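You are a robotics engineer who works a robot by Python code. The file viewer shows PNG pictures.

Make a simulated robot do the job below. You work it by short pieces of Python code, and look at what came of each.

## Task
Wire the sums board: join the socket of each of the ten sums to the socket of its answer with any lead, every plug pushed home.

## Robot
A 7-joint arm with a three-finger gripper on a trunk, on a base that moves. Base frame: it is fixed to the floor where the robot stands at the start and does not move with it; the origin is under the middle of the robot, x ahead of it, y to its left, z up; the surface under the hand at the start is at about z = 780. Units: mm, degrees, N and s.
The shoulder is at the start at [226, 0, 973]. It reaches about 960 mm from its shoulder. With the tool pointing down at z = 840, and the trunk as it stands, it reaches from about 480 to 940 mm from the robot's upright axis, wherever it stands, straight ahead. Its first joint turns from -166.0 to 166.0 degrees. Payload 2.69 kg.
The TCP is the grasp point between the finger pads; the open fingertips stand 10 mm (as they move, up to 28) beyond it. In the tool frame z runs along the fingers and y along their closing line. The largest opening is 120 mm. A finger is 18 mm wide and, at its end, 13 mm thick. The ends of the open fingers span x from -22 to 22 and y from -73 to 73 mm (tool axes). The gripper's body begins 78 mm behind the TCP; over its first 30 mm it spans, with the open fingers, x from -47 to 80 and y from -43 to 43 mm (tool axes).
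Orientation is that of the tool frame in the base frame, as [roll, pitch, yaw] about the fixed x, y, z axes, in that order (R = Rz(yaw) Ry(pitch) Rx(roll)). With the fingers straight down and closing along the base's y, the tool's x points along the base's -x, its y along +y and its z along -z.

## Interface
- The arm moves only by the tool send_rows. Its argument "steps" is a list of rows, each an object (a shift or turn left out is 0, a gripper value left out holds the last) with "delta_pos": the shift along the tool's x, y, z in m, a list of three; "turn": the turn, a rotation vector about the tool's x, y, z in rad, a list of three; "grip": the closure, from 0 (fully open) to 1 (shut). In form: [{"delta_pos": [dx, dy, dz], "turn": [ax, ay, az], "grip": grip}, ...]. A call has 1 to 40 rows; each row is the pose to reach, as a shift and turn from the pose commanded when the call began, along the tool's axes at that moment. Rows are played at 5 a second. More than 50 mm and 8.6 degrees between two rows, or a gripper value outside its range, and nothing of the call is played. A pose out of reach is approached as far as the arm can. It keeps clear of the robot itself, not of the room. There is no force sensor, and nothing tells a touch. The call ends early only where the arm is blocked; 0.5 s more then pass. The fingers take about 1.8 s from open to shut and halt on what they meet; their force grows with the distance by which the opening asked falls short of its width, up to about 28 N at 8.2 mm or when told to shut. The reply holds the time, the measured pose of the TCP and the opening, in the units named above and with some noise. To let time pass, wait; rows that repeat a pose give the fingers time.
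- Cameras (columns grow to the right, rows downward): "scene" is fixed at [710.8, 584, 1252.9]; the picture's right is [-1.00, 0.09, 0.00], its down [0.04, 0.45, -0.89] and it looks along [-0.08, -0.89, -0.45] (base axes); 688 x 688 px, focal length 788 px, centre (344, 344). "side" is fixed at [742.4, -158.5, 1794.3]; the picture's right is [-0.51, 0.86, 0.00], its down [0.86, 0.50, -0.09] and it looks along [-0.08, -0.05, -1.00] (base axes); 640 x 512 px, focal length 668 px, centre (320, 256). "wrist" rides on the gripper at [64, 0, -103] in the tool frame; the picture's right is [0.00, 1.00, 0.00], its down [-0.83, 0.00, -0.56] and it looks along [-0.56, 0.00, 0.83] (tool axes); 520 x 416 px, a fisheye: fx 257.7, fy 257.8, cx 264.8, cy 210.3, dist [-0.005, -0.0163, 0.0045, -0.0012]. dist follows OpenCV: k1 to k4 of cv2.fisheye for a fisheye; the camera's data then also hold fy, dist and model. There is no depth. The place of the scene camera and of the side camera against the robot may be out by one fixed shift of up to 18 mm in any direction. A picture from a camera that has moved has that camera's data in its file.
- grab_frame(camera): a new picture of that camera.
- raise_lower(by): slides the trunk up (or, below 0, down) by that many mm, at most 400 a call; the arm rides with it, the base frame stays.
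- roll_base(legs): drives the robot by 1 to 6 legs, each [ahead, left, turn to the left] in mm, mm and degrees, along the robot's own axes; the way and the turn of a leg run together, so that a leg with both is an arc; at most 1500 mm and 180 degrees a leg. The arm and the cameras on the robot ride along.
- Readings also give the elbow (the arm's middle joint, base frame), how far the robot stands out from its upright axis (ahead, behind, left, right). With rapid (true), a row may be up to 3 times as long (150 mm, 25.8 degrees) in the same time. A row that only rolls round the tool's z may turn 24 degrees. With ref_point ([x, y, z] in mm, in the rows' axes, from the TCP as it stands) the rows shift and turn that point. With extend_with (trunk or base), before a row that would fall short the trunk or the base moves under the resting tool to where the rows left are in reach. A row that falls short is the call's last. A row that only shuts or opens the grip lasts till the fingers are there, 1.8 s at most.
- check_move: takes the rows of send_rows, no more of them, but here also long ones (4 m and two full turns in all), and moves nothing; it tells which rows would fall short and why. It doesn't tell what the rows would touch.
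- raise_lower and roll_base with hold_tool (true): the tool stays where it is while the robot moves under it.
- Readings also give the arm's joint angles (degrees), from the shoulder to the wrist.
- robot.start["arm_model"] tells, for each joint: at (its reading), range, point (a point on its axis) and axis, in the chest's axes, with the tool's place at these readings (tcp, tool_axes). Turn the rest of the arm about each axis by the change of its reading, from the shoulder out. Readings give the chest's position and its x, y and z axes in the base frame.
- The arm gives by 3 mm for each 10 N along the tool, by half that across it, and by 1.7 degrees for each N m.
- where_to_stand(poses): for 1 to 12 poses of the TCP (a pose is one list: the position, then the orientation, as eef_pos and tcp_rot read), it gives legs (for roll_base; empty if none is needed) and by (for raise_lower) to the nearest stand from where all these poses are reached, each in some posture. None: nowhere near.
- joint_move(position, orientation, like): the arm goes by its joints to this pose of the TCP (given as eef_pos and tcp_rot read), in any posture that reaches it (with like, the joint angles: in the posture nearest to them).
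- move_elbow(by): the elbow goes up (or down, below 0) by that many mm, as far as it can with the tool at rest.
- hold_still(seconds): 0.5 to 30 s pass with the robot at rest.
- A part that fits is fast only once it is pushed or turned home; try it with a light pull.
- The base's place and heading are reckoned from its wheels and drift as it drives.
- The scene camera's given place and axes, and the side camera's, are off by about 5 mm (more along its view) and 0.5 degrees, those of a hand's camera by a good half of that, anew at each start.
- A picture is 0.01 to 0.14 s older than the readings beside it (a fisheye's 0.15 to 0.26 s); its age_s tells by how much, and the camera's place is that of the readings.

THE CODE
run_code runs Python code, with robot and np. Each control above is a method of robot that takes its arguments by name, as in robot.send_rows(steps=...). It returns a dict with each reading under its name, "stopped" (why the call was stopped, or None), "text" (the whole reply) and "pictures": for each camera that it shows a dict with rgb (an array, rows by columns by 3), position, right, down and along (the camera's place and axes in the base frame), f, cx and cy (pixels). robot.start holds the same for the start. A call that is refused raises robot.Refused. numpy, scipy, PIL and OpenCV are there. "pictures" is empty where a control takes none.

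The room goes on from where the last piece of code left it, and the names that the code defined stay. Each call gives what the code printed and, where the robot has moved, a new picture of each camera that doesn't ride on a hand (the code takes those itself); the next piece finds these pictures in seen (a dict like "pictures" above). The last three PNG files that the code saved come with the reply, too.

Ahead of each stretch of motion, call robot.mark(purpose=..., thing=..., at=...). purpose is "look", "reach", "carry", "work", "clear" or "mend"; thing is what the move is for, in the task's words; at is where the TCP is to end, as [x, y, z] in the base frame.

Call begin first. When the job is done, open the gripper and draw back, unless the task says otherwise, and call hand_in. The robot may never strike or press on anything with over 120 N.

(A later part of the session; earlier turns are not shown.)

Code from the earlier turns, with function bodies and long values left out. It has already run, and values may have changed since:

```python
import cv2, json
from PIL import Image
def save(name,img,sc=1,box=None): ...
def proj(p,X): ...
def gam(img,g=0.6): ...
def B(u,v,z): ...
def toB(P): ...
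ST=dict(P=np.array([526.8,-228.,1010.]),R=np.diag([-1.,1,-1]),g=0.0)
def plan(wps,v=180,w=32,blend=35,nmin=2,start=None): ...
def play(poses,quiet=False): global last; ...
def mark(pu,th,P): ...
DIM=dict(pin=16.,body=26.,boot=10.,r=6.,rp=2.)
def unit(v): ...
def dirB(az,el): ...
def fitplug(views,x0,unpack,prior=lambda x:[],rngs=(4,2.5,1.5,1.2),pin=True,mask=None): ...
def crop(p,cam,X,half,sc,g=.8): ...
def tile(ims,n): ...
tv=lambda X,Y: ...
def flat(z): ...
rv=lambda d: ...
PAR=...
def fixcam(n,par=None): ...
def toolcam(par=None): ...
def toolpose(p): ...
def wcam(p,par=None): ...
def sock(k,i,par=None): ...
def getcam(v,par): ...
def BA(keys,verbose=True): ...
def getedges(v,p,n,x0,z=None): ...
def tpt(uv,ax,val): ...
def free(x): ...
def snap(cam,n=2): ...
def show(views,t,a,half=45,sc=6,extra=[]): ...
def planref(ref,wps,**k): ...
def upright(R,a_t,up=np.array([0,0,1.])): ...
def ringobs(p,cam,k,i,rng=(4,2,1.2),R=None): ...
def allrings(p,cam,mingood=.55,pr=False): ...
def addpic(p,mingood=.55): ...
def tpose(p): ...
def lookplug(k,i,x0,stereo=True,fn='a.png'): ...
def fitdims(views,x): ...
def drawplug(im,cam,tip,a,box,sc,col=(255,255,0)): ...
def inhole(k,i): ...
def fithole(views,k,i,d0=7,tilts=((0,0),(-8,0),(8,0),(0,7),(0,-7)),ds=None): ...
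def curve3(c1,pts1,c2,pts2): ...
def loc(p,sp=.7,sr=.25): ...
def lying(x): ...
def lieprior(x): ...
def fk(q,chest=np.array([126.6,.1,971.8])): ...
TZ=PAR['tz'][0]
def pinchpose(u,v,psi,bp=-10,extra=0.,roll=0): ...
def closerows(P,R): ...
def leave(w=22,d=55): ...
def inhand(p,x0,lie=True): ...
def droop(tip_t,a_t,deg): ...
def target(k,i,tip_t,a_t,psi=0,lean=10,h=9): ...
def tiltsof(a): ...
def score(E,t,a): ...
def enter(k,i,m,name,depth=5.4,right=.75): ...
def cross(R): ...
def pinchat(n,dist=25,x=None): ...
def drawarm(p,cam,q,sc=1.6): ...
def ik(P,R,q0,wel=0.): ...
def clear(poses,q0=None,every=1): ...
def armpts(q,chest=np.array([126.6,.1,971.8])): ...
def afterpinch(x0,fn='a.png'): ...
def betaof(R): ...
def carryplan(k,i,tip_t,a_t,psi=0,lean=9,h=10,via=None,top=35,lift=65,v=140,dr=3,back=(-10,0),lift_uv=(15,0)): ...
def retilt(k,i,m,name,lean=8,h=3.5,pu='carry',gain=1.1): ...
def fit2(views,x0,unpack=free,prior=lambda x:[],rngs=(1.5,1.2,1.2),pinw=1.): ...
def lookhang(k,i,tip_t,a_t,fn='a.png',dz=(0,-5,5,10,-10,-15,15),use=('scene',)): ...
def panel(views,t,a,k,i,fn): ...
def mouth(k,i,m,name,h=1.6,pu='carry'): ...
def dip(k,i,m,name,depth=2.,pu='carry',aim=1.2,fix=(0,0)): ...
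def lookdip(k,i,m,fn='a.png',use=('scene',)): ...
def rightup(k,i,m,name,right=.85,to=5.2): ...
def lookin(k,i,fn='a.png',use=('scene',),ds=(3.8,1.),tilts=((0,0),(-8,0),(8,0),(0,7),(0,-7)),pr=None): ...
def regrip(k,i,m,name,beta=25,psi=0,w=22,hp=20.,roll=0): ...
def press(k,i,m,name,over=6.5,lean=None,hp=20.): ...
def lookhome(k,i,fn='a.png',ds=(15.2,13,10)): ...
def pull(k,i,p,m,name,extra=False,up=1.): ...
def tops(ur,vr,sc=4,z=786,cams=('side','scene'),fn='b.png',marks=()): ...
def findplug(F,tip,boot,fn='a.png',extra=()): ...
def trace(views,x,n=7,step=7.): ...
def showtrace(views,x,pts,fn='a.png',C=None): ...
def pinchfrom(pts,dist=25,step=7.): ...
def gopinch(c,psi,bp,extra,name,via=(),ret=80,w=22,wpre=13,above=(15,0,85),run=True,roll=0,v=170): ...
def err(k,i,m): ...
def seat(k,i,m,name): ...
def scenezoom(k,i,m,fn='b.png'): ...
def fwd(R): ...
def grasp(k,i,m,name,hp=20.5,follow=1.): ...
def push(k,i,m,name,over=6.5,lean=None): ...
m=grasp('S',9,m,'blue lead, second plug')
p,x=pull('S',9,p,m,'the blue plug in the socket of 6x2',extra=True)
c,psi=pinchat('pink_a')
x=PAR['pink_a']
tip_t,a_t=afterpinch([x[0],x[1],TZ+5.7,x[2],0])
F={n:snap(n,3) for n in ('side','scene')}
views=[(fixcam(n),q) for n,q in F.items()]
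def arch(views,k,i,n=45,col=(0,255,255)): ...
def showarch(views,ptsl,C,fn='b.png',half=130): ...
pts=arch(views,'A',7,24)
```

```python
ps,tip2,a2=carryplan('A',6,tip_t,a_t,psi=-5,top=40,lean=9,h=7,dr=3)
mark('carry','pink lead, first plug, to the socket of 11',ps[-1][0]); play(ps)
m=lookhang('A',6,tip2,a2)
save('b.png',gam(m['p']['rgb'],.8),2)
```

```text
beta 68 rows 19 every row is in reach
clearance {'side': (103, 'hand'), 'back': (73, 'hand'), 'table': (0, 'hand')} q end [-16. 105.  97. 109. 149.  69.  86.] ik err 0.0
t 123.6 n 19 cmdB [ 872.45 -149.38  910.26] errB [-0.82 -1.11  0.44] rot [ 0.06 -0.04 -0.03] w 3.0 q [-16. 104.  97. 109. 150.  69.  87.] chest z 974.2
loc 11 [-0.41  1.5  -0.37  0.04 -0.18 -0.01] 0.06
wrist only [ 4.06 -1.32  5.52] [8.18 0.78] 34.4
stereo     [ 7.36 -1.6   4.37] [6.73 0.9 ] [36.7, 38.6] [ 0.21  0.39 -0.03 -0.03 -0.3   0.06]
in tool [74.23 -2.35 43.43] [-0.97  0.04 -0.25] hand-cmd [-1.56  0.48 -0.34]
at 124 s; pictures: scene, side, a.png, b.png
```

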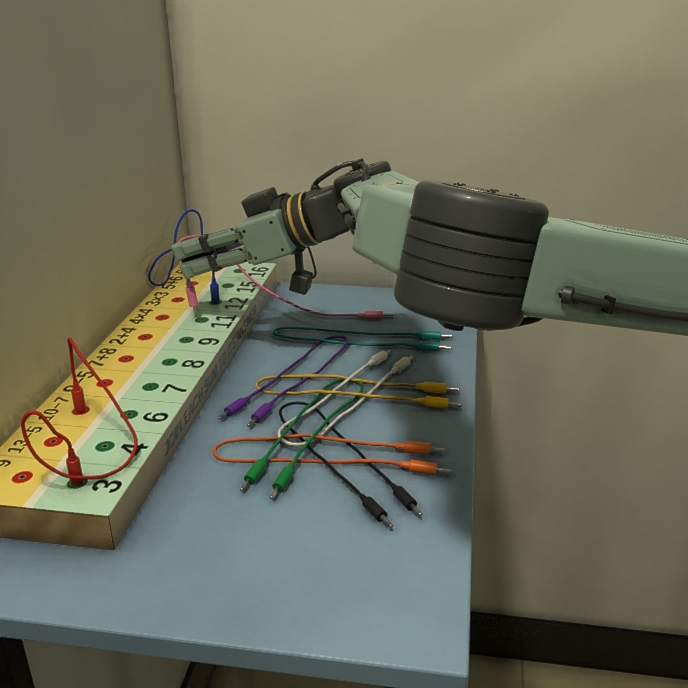

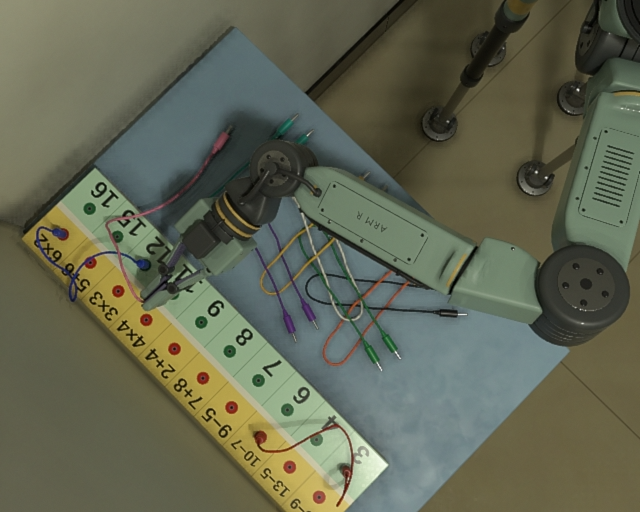

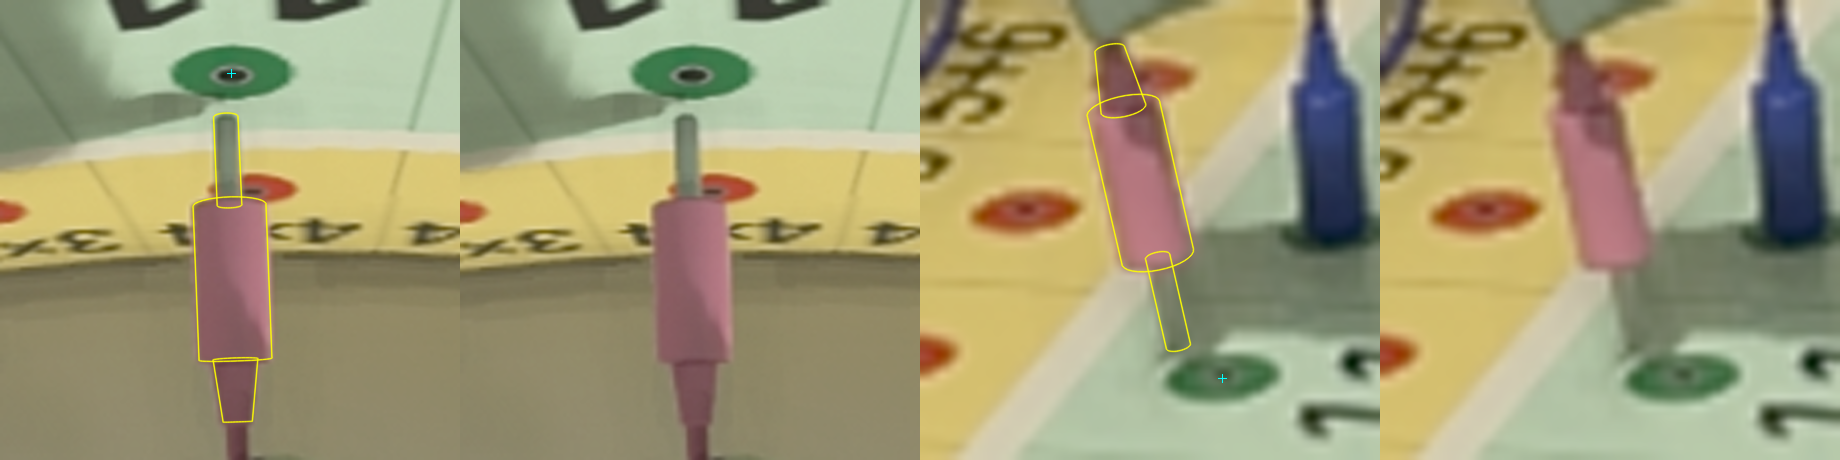

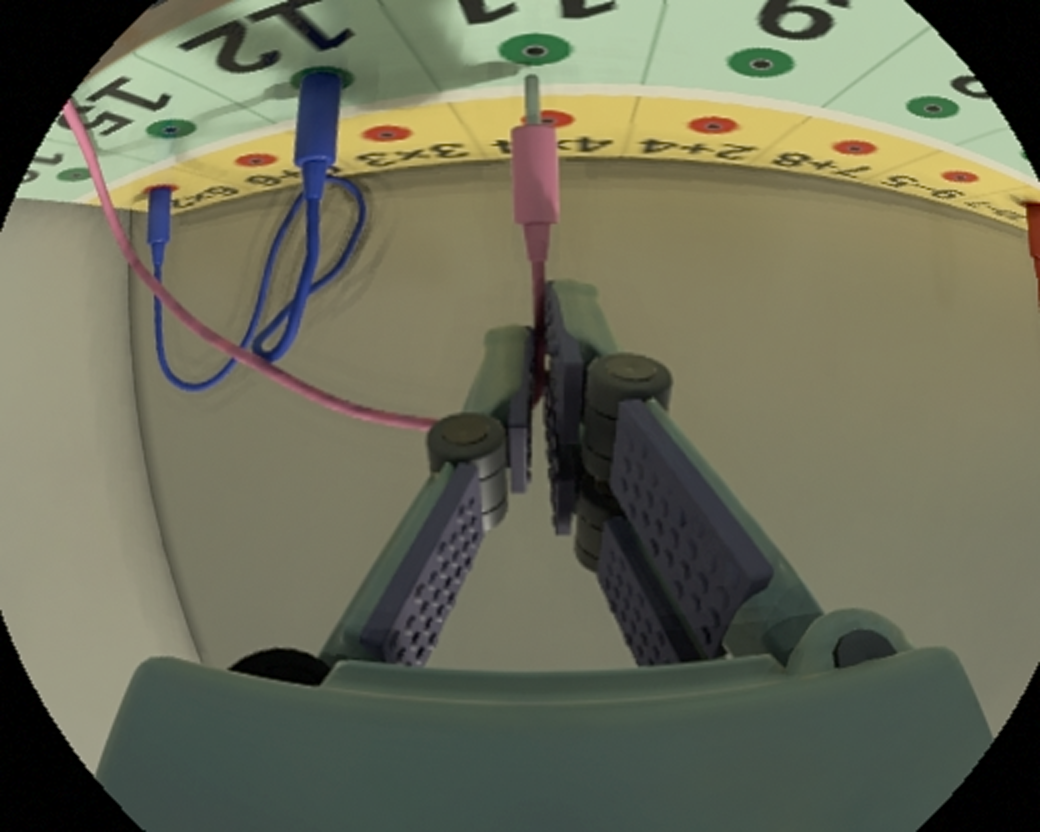

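```python
rightup.__defaults__=(.8,6.3)
m,ok=seat('A',6,m,'pink lead, first plug, into the socket of 11'); print(ok)
```

```text
t 124.7 n 4 cmdB [ 864.91 -147.81  907.49] errB [ 0.61 -0.65  0.71] rot [ 0.06 -0.04 -0.03] w 3.0 q [-17. 104.  97. 111. 150.  70.  86.] chest z 974.2
loc 10 [ 0.57  1.39 -0.33 -0.01 -0.08 -0.02] 0.07
wrist only [-8.47  1.13  4.  ] [19.36 -0.43] 34.4
stereo     [1.75 0.37 1.7 ] [6.14 0.48] [38.6, 41.8] [ 0.19  0.35 -0.12  0.01 -0.34  0.02]
in tool [74.3  -1.86 43.58] [-0.96  0.03 -0.26] hand-cmd [ 0.31  0.48 -0.12]
CHECK at the mouth [1.88 0.38 1.7 ]
False
at 125 s; pictures: scene, side, a.png
```

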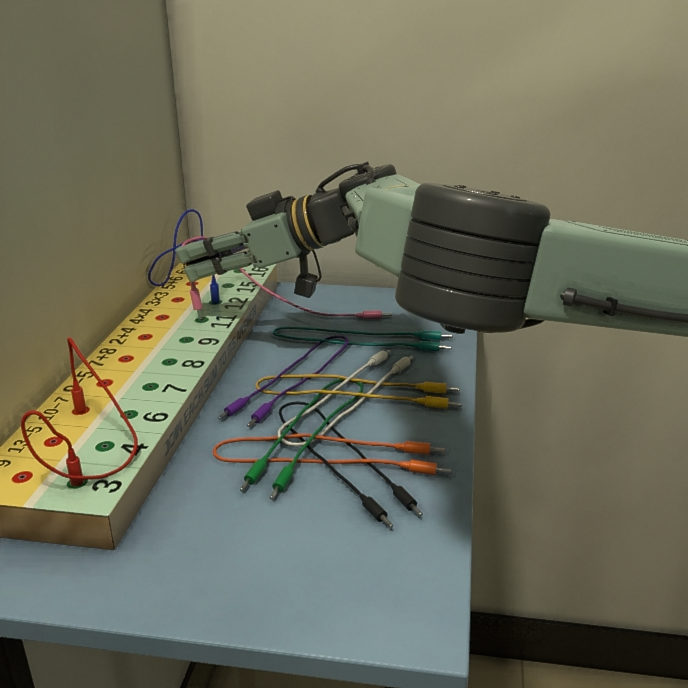

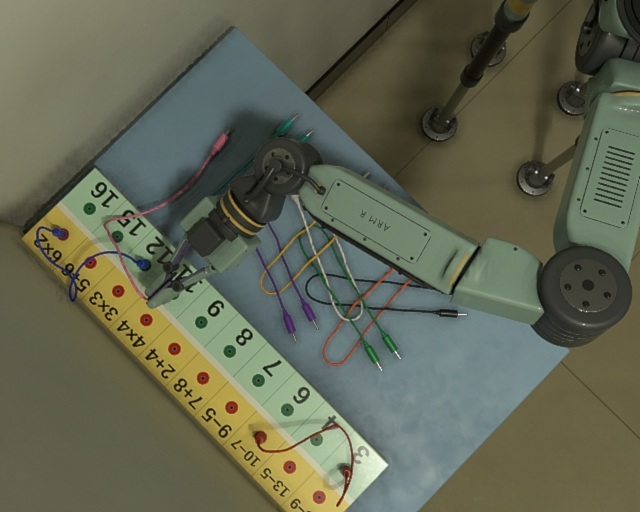

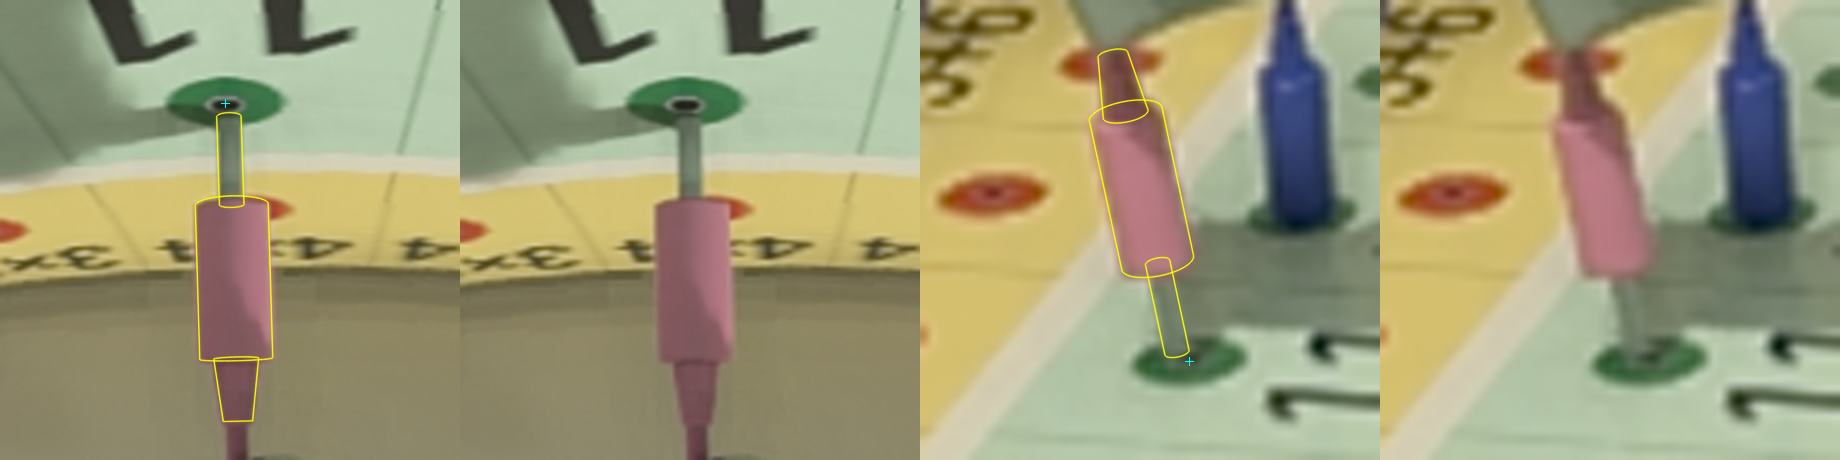

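```python
def mouth(k,i,m,name,h=1.6,pu='carry'):
    d=sock(k,i)+[0,0,h]-m['t']-np.r_[m['a'][:2],0]*1.5
    eu=toB(tpose(m['p'])[0]-ST['P'])[0]
    if eu<-.9: d=d+B(eu+.1,0,0)
    Pt=ST['P']+d; mark(pu,name,Pt)
    play(plan([(ST['P']+d*[.9,.9,.3],None,1),(Pt,None,1)],v=30,nmin=4))
    return lookhang(k,i,m['tip_t'],m['a_t'])
def finish_seat(k,i,m,name):
    m=dip(k,i,m,name)
    if m['x'][0]<1.1: print('NOT IN'); return m,False
    m=rightup(k,i,m,name); return m,m['x'][0]>2.7
m,ok=finish_seat('A',6,m,'pink lead, first plug, into the socket of 11'); print(ok)
```

```text
t 125.9 n 4 cmdB [ 862.79 -148.21  903.79] errB [ 0.47 -0.31  0.31] rot [ 0.06 -0.04 -0.03] w 3.0 q [-17. 104.  97. 111. 150.  70.  86.] chest z 974.2
loc 12 [-0.45  0.58 -0.99  0.01 -0.11 -0.04] 0.08
tip [-0.1   0.01 -2.55] lean [5.78 0.4 ] at the surface [0.16 0.03] [27.8, 34.1]
t 126.6 n 3 cmdB [ 859.01 -148.47  900.22] errB [-0.72  0.84  1.38] rot [ 0.03 -0.24 -0.03] w 3.0 q [-17. 104.  98. 112. 151.  71.  85.] chest z 974.3
loc 11 [ 1.94  0.78  0.27  0.02 -0.12  0.03] 0.1
in hole: depth,tilts,offset [3.85 2.03 0.84 0.02 0.08] [26.5, 32.6]
hole in tool [68.98 -1.93 44.83] hand-cmd [1.19 1.12 0.91]
True
at 127 s; pictures: scene, side, a.png
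```

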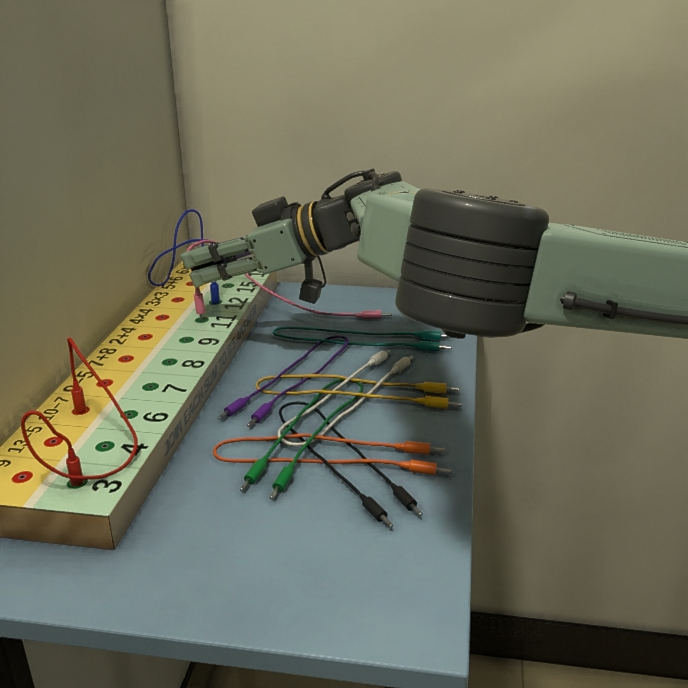

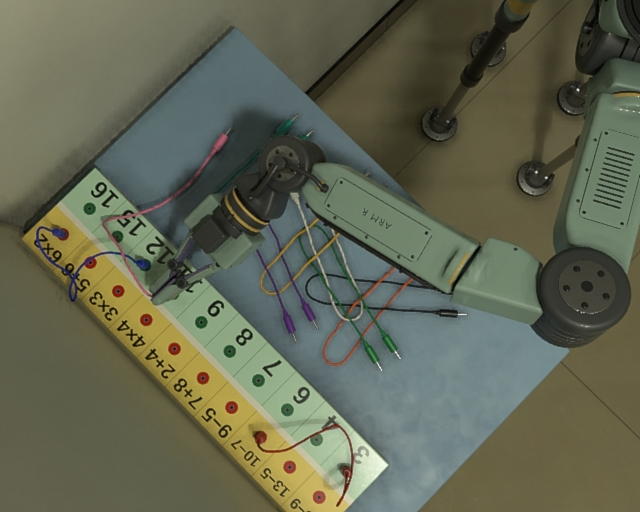

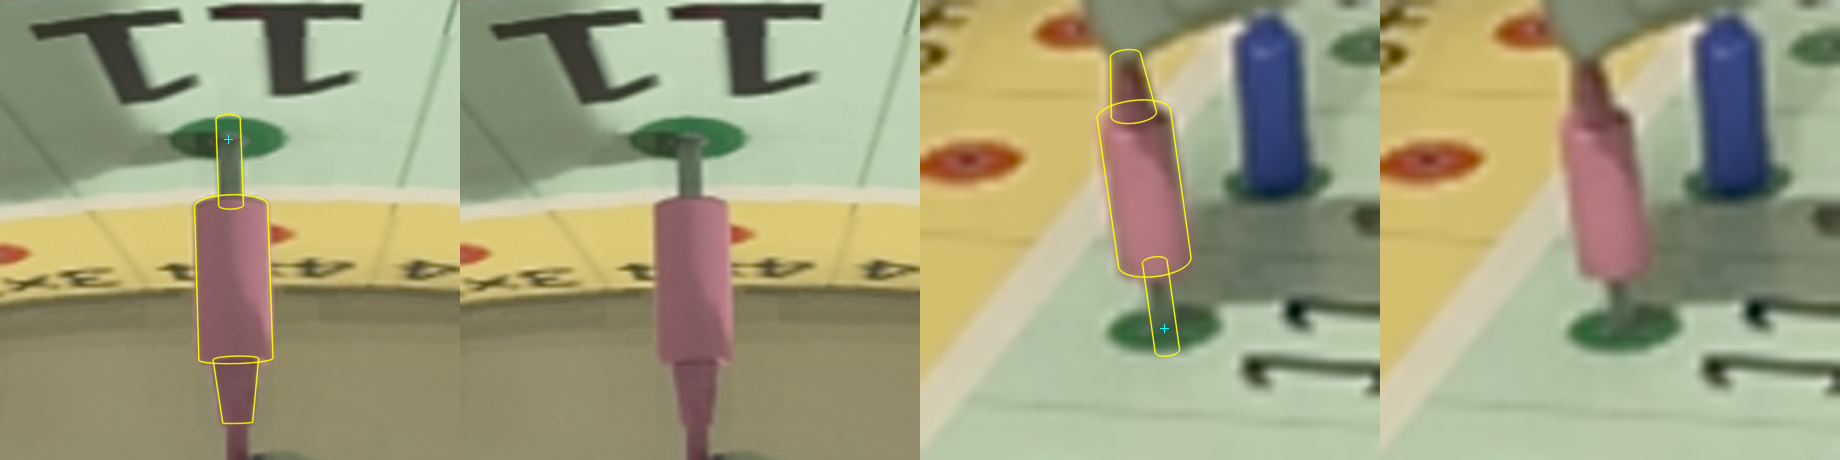

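```python
nm='pink lead, first plug'
m=regrip('A',6,m,nm,beta=34,psi=-5)
scenezoom('A',6,m,'c.png')
if abs(m['x'][1])<11 and abs(m['x'][2])<9:
    m=grasp('A',6,m,nm); scenezoom('A',6,m)
```

```text
every row is in reach
t 129.7 n 11 cmdB [ 870.87 -150.    871.73] errB [ 1.42 -0.63  1.27] rot [ 0.01  0.1  -0.2 ] w 17.5 q [-10. 105.  92.  89. 105.  72. 116.] chest z 974.2
loc 13 [-0.5   1.37 -0.2  -0.02 -0.07 -0.07] 0.06
in hole: depth,tilts,offset [ 3.81 -1.89  1.36 -0.01  0.1 ] [28.5]
hole in tool [23.62  0.11 46.23] hand-cmd [-0.34  0.71  0.38]
shift [-0.07  0.09  0.14]
t 130.9 n 4 cmdB [ 870.79 -149.92  871.87] errB [ 1.42 -0.84  1.53] rot [ 0.01  0.1  -0.2 ] w 11.9 q [-10. 105.  92.  89. 105.  72. 116.] chest z 974.2
loc 14 [-0.52  1.36 -0.04 -0.04 -0.09 -0.08] 0.06
in hole: depth,tilts,offset [ 3.8  -0.04 -0.3  -0.   -0.08] [23.5]
hole in tool [23.86  0.16 46.65] hand-cmd [-0.34  0.59  0.71]
axis x at z=26,19 and body top 9.9 5.2 [ 3.  -0.2 15.8]
at 131 s; pictures: scene, side, c.png, a.png, b.png
```

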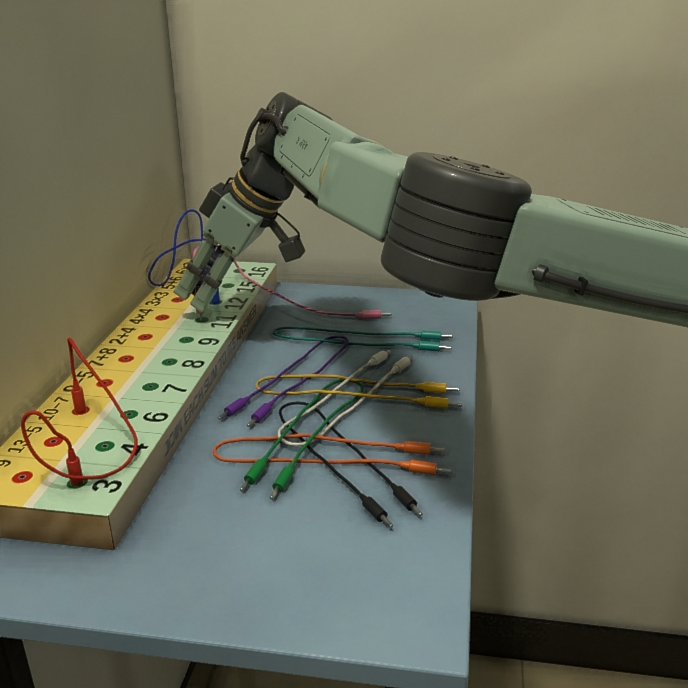

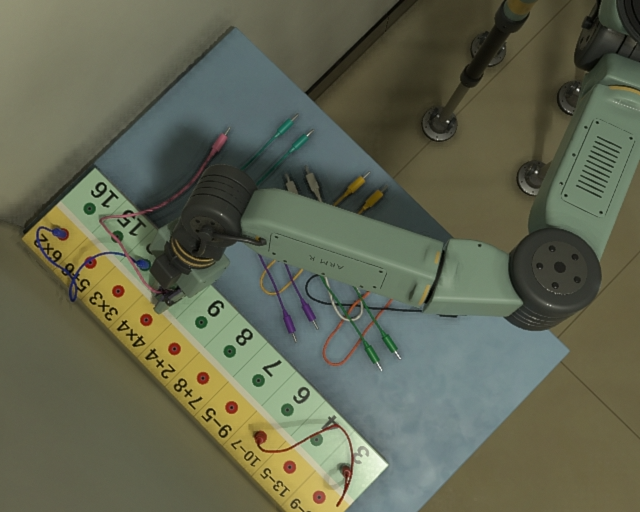

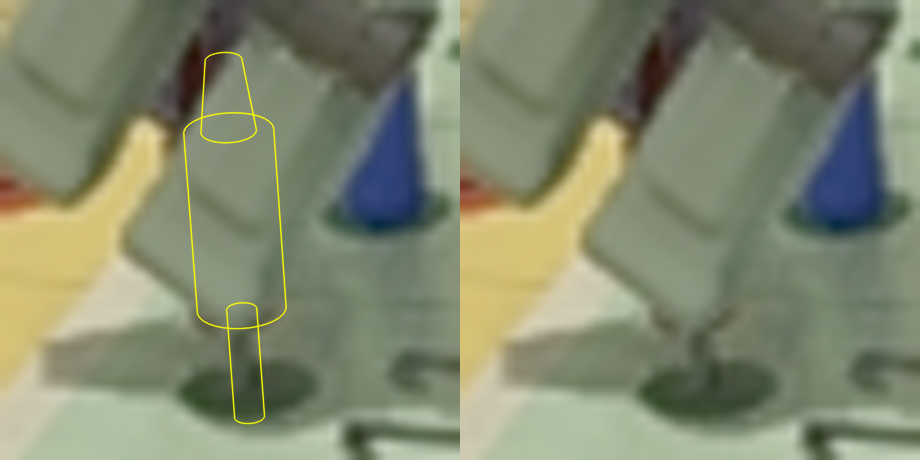

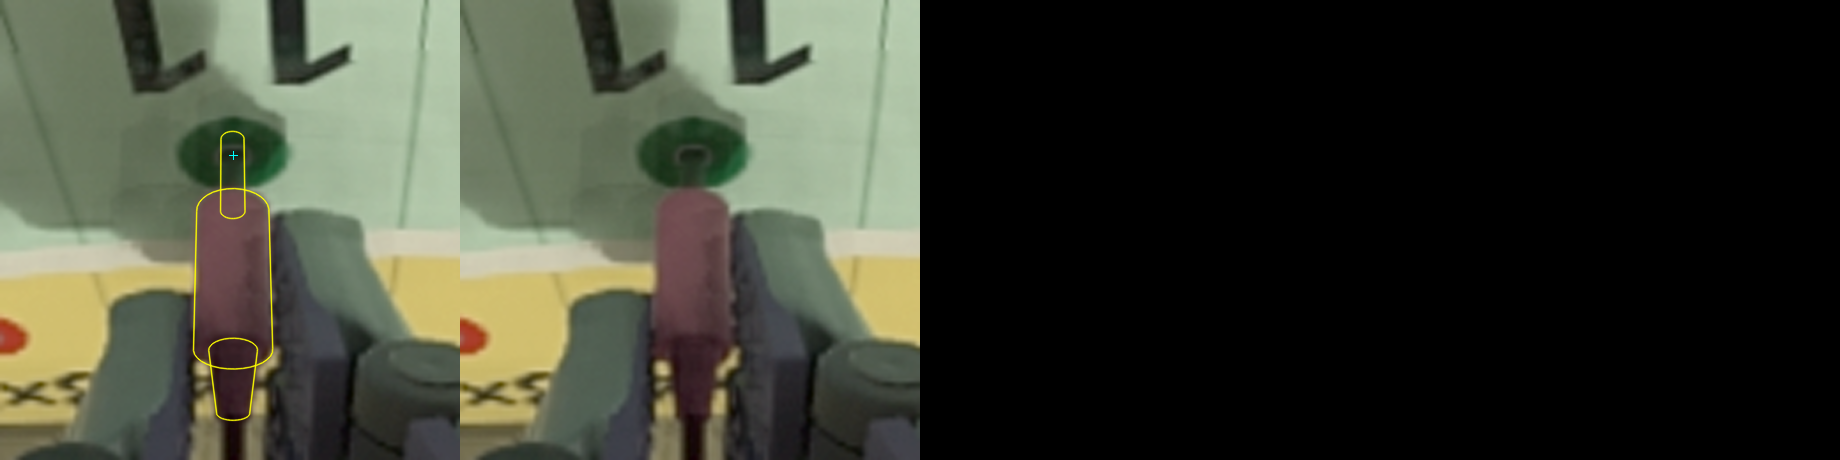

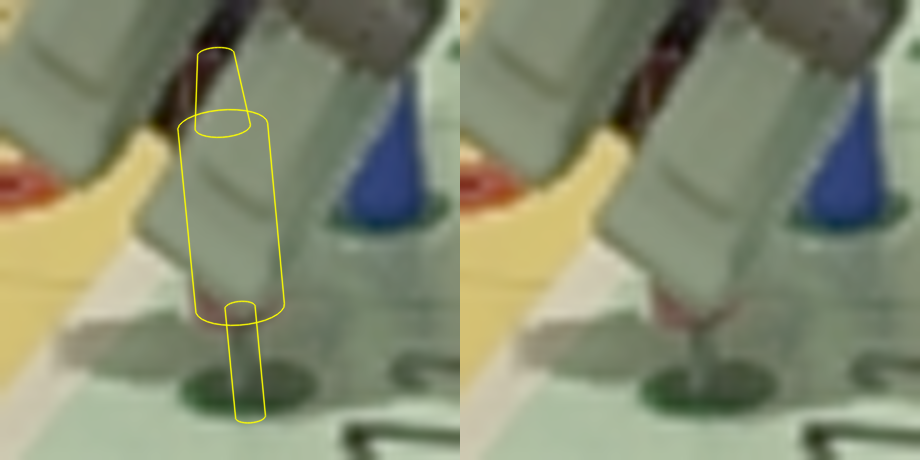

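```python
import inspect, types
fs=[(n,f) for n,f in globals().items() if isinstance(f,types.FunctionType)]
s=''
for n,f in fs:
    try: s+=n+str(inspect.signature(f))+'; '
    except Exception as e: s+=n+'?; '
print(s)
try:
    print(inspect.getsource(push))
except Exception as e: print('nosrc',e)
print(list(m.keys()), m['x'])
```

```text
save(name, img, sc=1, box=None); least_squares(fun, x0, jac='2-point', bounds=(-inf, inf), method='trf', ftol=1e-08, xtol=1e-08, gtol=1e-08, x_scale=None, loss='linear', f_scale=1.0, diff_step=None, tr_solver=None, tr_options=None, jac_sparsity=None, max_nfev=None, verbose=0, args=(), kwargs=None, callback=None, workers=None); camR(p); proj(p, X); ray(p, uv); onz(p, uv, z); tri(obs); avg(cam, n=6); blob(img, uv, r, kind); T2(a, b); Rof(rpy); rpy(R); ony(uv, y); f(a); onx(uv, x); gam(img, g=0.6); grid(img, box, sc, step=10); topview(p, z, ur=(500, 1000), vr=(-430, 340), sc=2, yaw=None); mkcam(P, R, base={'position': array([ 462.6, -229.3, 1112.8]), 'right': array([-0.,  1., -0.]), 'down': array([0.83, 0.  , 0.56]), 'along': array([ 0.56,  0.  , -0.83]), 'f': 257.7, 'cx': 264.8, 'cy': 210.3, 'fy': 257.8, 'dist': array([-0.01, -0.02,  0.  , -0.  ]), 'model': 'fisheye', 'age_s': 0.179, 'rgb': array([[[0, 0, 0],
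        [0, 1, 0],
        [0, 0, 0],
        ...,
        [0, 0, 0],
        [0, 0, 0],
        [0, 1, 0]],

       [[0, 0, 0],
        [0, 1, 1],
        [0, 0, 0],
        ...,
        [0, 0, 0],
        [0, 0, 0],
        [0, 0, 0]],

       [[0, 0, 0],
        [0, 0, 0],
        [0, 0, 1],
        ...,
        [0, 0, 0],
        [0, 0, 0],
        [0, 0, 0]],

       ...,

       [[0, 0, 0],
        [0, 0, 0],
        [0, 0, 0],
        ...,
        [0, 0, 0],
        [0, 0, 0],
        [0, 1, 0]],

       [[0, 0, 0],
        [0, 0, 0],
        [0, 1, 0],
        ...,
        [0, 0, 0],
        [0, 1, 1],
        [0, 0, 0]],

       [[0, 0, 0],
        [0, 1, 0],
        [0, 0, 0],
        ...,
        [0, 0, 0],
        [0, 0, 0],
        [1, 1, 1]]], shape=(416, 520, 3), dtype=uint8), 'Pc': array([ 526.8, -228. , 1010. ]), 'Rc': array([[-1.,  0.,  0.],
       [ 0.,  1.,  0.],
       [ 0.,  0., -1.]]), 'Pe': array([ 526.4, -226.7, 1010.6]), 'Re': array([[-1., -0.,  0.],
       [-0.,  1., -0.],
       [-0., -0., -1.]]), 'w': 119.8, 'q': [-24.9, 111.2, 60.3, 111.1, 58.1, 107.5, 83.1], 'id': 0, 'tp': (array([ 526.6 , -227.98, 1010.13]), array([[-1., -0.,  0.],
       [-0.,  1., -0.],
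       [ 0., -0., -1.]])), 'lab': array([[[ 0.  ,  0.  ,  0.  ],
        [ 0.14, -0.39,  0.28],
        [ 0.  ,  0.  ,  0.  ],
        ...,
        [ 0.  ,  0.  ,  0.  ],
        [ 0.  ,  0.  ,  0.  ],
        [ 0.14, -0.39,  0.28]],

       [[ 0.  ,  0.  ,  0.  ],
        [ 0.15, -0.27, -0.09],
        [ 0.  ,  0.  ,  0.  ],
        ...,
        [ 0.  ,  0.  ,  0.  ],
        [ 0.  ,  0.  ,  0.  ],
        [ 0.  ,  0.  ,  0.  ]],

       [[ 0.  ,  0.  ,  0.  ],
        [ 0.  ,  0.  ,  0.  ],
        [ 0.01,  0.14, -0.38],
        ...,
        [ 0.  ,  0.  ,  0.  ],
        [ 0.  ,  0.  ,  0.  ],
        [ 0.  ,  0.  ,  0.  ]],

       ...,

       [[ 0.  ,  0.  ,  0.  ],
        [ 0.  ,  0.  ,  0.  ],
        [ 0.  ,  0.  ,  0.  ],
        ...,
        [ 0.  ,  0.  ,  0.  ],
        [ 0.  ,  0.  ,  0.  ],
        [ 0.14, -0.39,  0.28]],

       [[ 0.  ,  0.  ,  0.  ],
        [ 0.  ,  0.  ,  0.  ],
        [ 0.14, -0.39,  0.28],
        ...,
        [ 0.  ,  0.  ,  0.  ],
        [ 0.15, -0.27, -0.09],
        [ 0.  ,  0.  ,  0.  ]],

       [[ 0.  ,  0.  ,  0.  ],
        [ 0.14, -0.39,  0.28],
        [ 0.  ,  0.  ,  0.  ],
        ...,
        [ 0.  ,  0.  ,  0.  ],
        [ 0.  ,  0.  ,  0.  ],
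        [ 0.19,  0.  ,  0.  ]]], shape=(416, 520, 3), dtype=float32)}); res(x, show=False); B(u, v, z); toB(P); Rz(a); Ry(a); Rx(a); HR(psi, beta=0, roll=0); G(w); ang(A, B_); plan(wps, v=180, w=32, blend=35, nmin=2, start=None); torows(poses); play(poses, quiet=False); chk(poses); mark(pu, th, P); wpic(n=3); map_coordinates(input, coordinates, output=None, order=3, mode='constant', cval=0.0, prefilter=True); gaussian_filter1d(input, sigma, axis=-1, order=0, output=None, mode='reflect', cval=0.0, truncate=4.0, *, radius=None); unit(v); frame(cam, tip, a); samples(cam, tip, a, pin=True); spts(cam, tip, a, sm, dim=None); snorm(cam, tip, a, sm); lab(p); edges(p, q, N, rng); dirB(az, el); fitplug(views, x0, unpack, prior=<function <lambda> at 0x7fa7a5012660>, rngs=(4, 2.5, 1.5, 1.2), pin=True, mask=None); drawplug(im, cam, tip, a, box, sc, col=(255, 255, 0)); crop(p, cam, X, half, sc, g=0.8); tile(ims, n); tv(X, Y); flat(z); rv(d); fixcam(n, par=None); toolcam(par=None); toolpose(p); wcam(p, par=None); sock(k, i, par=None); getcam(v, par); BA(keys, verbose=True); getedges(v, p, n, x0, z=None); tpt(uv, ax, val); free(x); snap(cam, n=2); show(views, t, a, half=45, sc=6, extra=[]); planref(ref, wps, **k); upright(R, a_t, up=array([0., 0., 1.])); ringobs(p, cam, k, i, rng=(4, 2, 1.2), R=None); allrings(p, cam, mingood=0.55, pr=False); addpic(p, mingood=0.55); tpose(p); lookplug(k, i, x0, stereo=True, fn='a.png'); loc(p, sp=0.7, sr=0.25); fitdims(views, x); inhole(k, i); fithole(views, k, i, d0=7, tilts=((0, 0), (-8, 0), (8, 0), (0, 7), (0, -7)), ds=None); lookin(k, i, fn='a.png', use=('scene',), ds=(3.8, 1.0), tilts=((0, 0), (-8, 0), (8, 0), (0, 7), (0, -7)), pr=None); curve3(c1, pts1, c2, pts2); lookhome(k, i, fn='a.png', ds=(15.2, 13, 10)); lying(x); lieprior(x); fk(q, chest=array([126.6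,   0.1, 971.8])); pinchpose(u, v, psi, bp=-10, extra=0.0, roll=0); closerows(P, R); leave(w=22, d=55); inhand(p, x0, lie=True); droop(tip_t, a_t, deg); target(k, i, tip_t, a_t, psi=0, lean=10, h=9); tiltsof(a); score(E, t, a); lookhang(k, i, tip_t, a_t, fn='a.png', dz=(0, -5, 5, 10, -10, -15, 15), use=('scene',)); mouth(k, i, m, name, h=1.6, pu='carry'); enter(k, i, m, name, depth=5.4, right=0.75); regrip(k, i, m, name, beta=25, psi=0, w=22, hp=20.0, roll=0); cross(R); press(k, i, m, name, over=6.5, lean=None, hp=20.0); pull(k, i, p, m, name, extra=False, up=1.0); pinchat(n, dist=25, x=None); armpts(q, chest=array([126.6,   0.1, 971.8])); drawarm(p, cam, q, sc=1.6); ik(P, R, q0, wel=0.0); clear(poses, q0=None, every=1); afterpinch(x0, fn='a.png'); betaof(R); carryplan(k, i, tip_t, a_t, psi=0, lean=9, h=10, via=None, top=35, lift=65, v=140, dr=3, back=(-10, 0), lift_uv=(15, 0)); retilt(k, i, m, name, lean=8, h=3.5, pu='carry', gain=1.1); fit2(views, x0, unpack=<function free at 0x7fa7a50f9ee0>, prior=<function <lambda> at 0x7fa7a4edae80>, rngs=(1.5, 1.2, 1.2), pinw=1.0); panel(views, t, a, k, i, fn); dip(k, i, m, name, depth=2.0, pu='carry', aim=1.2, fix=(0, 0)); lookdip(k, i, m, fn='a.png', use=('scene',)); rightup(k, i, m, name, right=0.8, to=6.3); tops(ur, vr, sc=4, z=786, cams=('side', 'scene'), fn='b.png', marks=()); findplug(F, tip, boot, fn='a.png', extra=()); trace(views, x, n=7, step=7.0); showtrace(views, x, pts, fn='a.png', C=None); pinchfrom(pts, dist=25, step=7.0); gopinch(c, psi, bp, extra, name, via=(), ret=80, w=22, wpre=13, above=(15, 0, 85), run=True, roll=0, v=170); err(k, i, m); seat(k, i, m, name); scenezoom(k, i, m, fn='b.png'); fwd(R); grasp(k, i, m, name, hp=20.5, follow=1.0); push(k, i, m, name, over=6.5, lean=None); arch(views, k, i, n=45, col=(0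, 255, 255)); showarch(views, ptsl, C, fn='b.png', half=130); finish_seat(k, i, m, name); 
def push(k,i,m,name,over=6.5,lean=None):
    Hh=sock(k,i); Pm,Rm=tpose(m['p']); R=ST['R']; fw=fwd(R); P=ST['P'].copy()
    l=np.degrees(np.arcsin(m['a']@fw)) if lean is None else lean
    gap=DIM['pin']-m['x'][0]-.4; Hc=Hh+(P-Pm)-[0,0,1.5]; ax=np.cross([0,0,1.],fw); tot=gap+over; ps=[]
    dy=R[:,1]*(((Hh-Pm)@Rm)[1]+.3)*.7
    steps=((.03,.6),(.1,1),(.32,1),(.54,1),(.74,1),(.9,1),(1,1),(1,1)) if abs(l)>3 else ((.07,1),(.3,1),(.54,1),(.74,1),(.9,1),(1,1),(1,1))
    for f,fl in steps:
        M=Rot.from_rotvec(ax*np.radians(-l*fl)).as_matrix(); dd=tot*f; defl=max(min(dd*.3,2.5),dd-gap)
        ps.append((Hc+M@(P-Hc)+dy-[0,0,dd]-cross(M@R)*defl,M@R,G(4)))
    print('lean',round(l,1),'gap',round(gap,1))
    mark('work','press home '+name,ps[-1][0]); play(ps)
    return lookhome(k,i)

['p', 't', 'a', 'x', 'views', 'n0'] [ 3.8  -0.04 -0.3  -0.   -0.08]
at 131 s; pictures: none, as the robot has not moved
```

```python
name='the pink plug in the socket of 11'
p,x=push('A',6,m,name,lean=1.5)
```

```text
lean 1.5 gap 11.4
t 132.4 n 7 cmdB [ 871.27 -149.63  853.78] errB [-2.29  0.21  6.82] rot [-0.19 -0.28 -0.32] w 11.9 q [-11. 105.  93.  91. 108.  70. 114.] chest z 973.2
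loc 11 [-1.16  1.05  3.07 -0.08 -0.21 -0.13] 0.09
hand vs cmd [-2.58  0.56  7.4 ] hole in tool [17.24  0.15 37.64]
GAP 0.05 [-0.01 -0.42 -0.   -0.09] 15.2
at 132 s; pictures: scene, side, a.png
```

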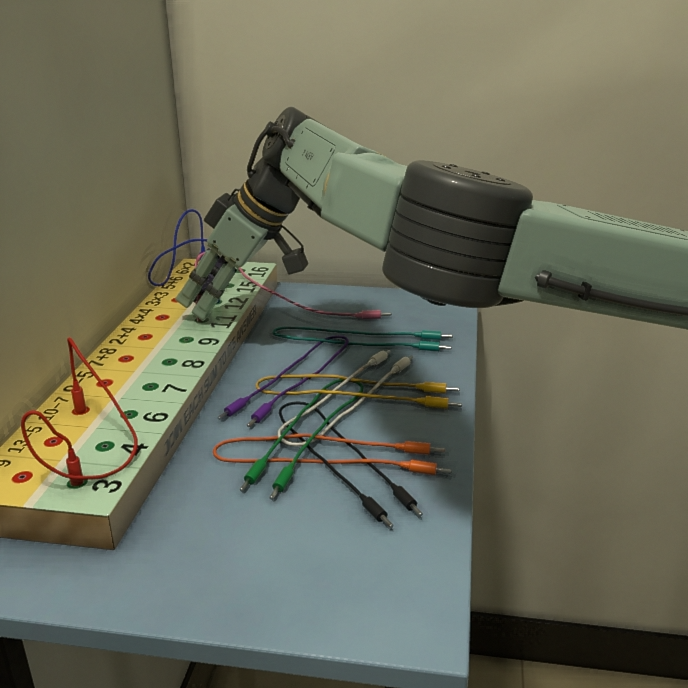

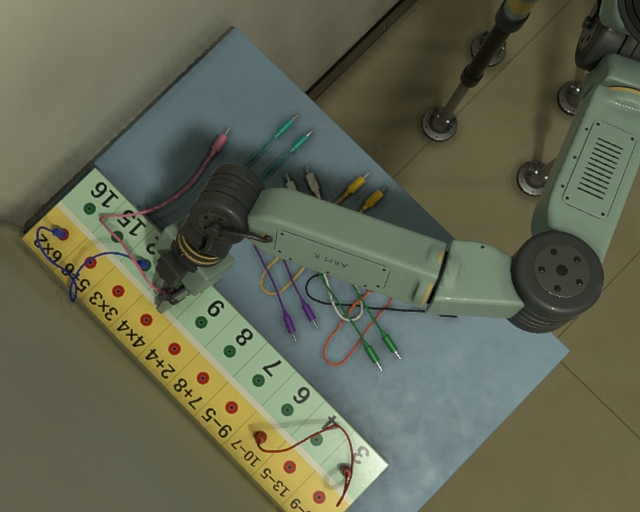

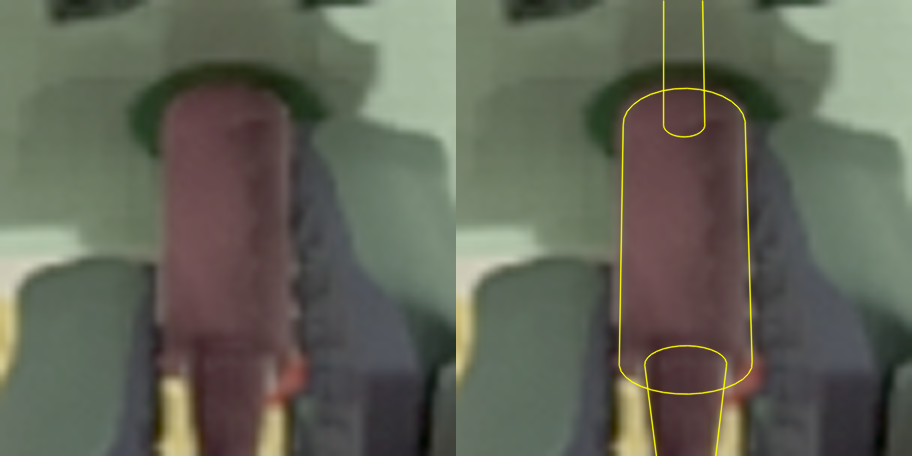

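```python
p,x=pull('A',6,p,m,name)
F=tops((600,760),(-330,-200))
```

```text
t 133.4 n 3 cmdB [ 868.74 -149.65  861.46] errB [-0.11  0.35 -0.86] rot [-0.26 -0.18 -0.28] w 11.9 q [-11. 105.  93.  91. 108.  70. 114.] chest z 974.6
loc 13 [-0.27  1.02  0.43 -0.14 -0.22 -0.11] 0.07
hand vs cmd [-0.47  0.79 -0.28] hole in tool [16.87  0.05 37.91]
GAP -0.13 [-0.05 -0.19  0.   -0.05] 15.0
at 133 s; pictures: scene, side, a.png, b.png
```

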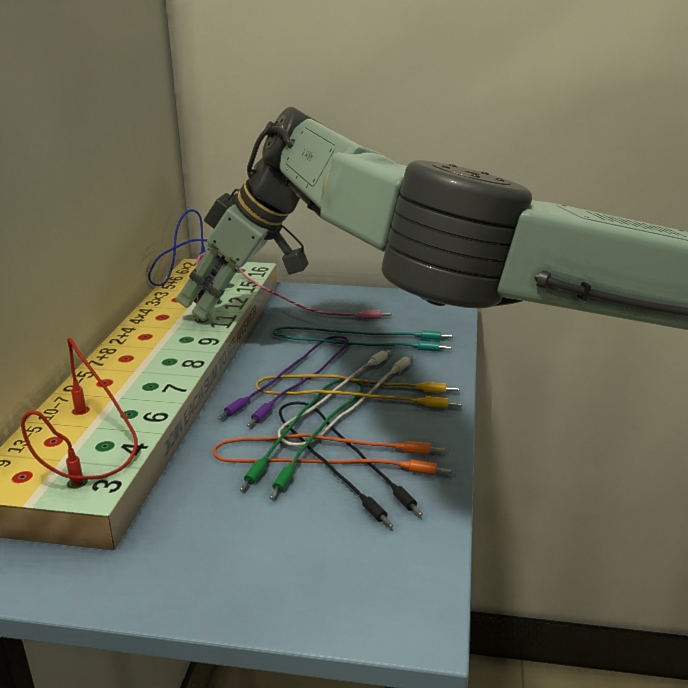

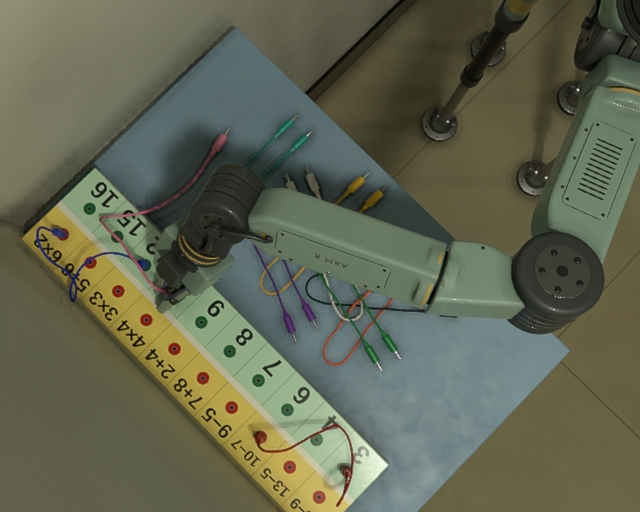

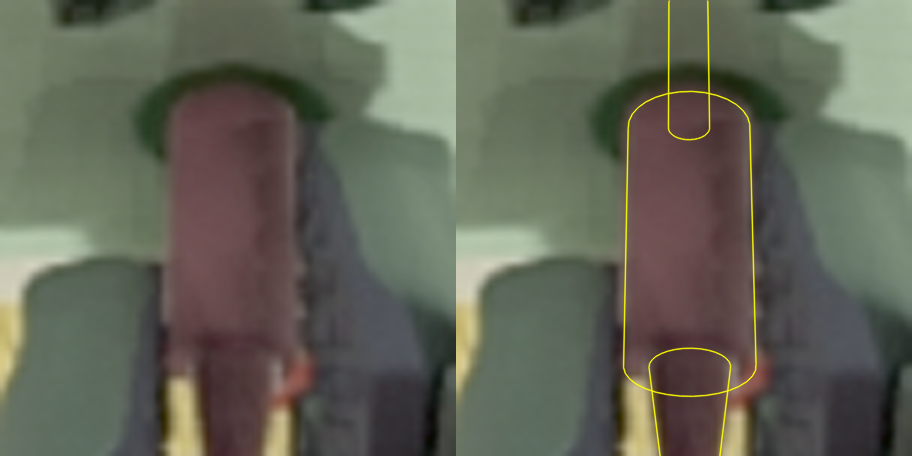

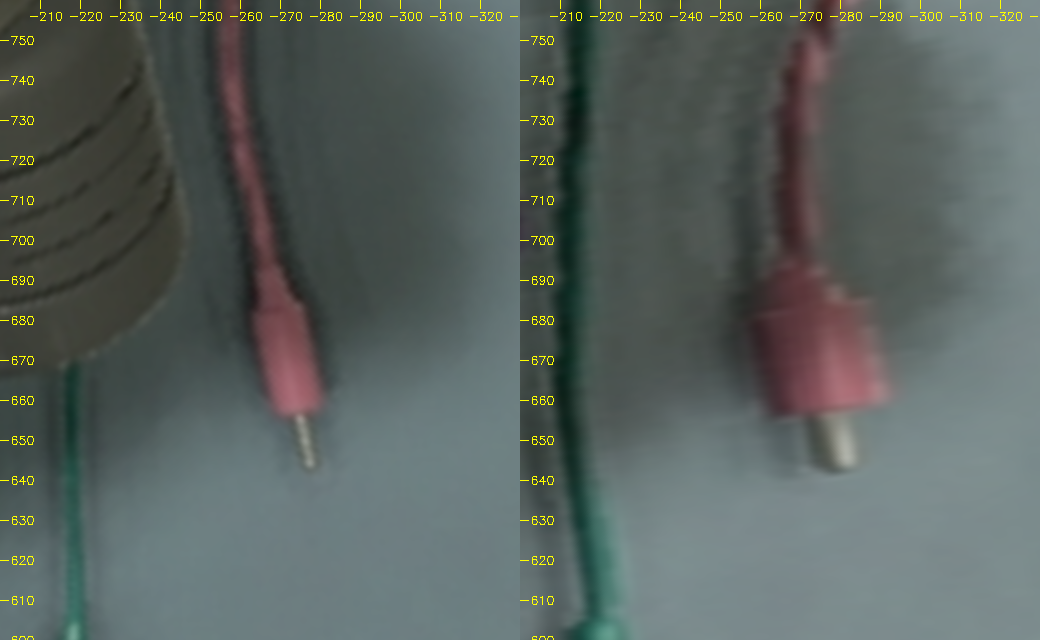

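```python
x,views=findplug(F,(642,-277.5),(692,-267))
pts=trace(views,x,6); showtrace(views,x,pts)
c,psi,sl=pinchfrom(pts); print(c,psi,sl)
ps=gopinch(c,psi,-12,.6,'the second pink plug: pinch its cable',via=[(770,-200,915)],run=False)
```

```text
plug [ 643.02 -278.62  786.36   14.41    1.25] 0.1 [29.3, 26.7]
[[692.4, -265.9, 6.4], [699.4, -265.2, 6.8], [706.2, -264.2, 7.7], [713.0, -262.4, 8.2], [719.6, -260.4, 9.0], [726.3, -258.6, 10.2], [733.1, -257.2, 11.0]]
[ 716.77 -261.24  789.78] 14.350550680433779 6.896650908092138
18 every row is in reach
clearance {'side': (95, 'hand'), 'back': (77, 'hand'), 'table': (1, 'hand')} q end [  9.  97.  89.  69.  72.  96. 101.] ik err 0.0
at 133 s; pictures: scene, side, a.png
```

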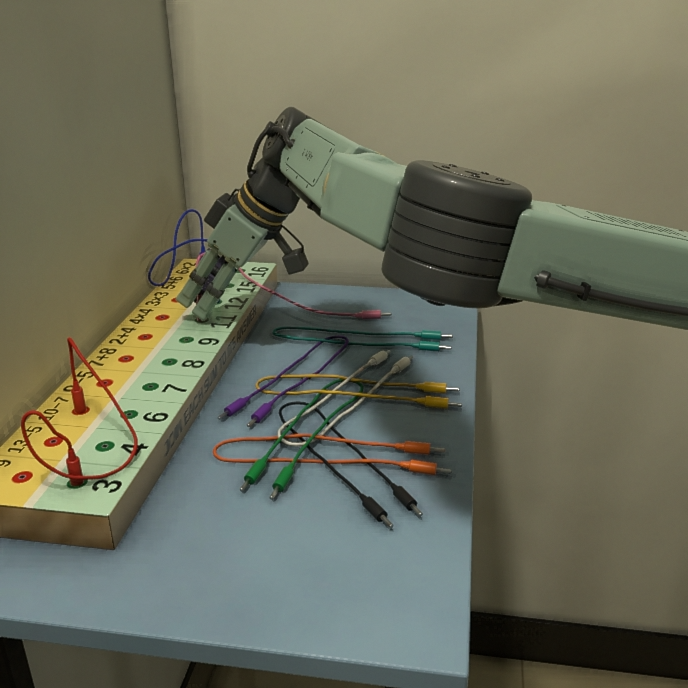

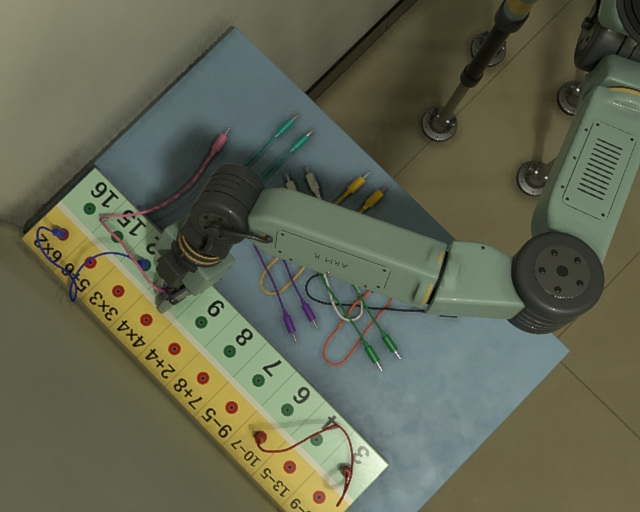

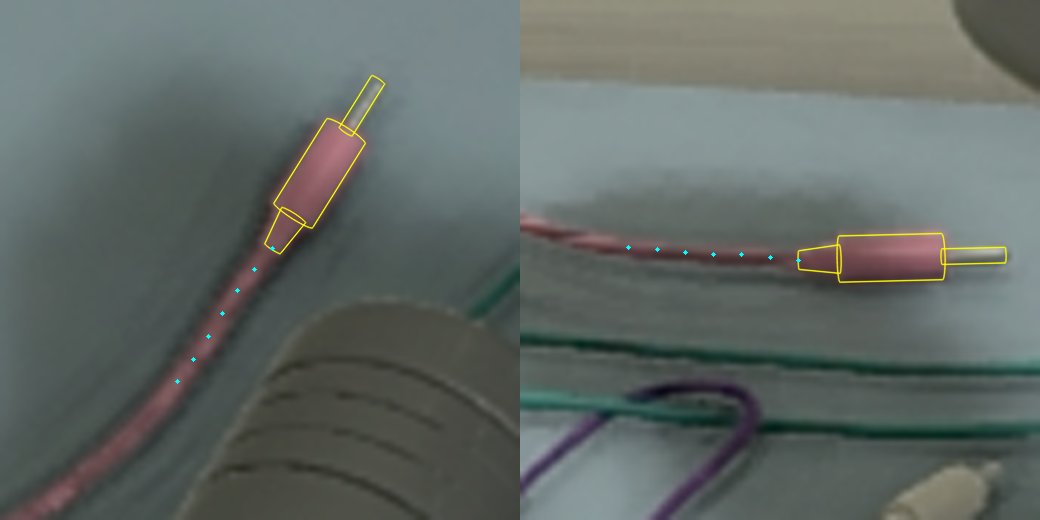

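```python
ps=gopinch(c,psi,-13,.6,'the second pink plug: pinch its cable',via=[(770,-200,915)],ret=85,run=True)
tip_t,a_t=afterpinch(x)
name='the second pink plug to the socket of 5+6'
ps,tip2,a2=carryplan('S',8,tip_t,a_t,psi=-5,top=70,lean=9,h=7,dr=5,via=[(820,-255,915)],lift=65,lift_uv=(15,0),back=(-10,0))
```

```text
18 every row is in reach
clearance {'side': (96, 'hand'), 'back': (77, 'hand'), 'table': (1, 'hand')} q end [  9.  97.  88.  68.  72.  97. 102.] ik err 0.0
t 138.0 n 21 cmdB [ 722.05 -259.89  810.25] errB [-0.23 -0.3  -0.05] rot [ 0.26 -0.24 -0.3 ] w 2.5 q [  9.  97.  90.  68.  71.  96. 102.] chest z 974.7
in hand [ 643.22 -279.64  789.46   14.07   -1.43] 0.25 tip [74.46  0.79 37.93] axis [-0.98 -0.   -0.2 ]
beta 65 rows 20 every row is in reach
clearance {'side': (93, 'hand'), 'back': (22, 'hand'), 'table': (11, 'hand')} q end [  6. 108. 104.  85. 138.  63.  89.] ik err 0.0
at 138 s; pictures: scene, side, a.png
```

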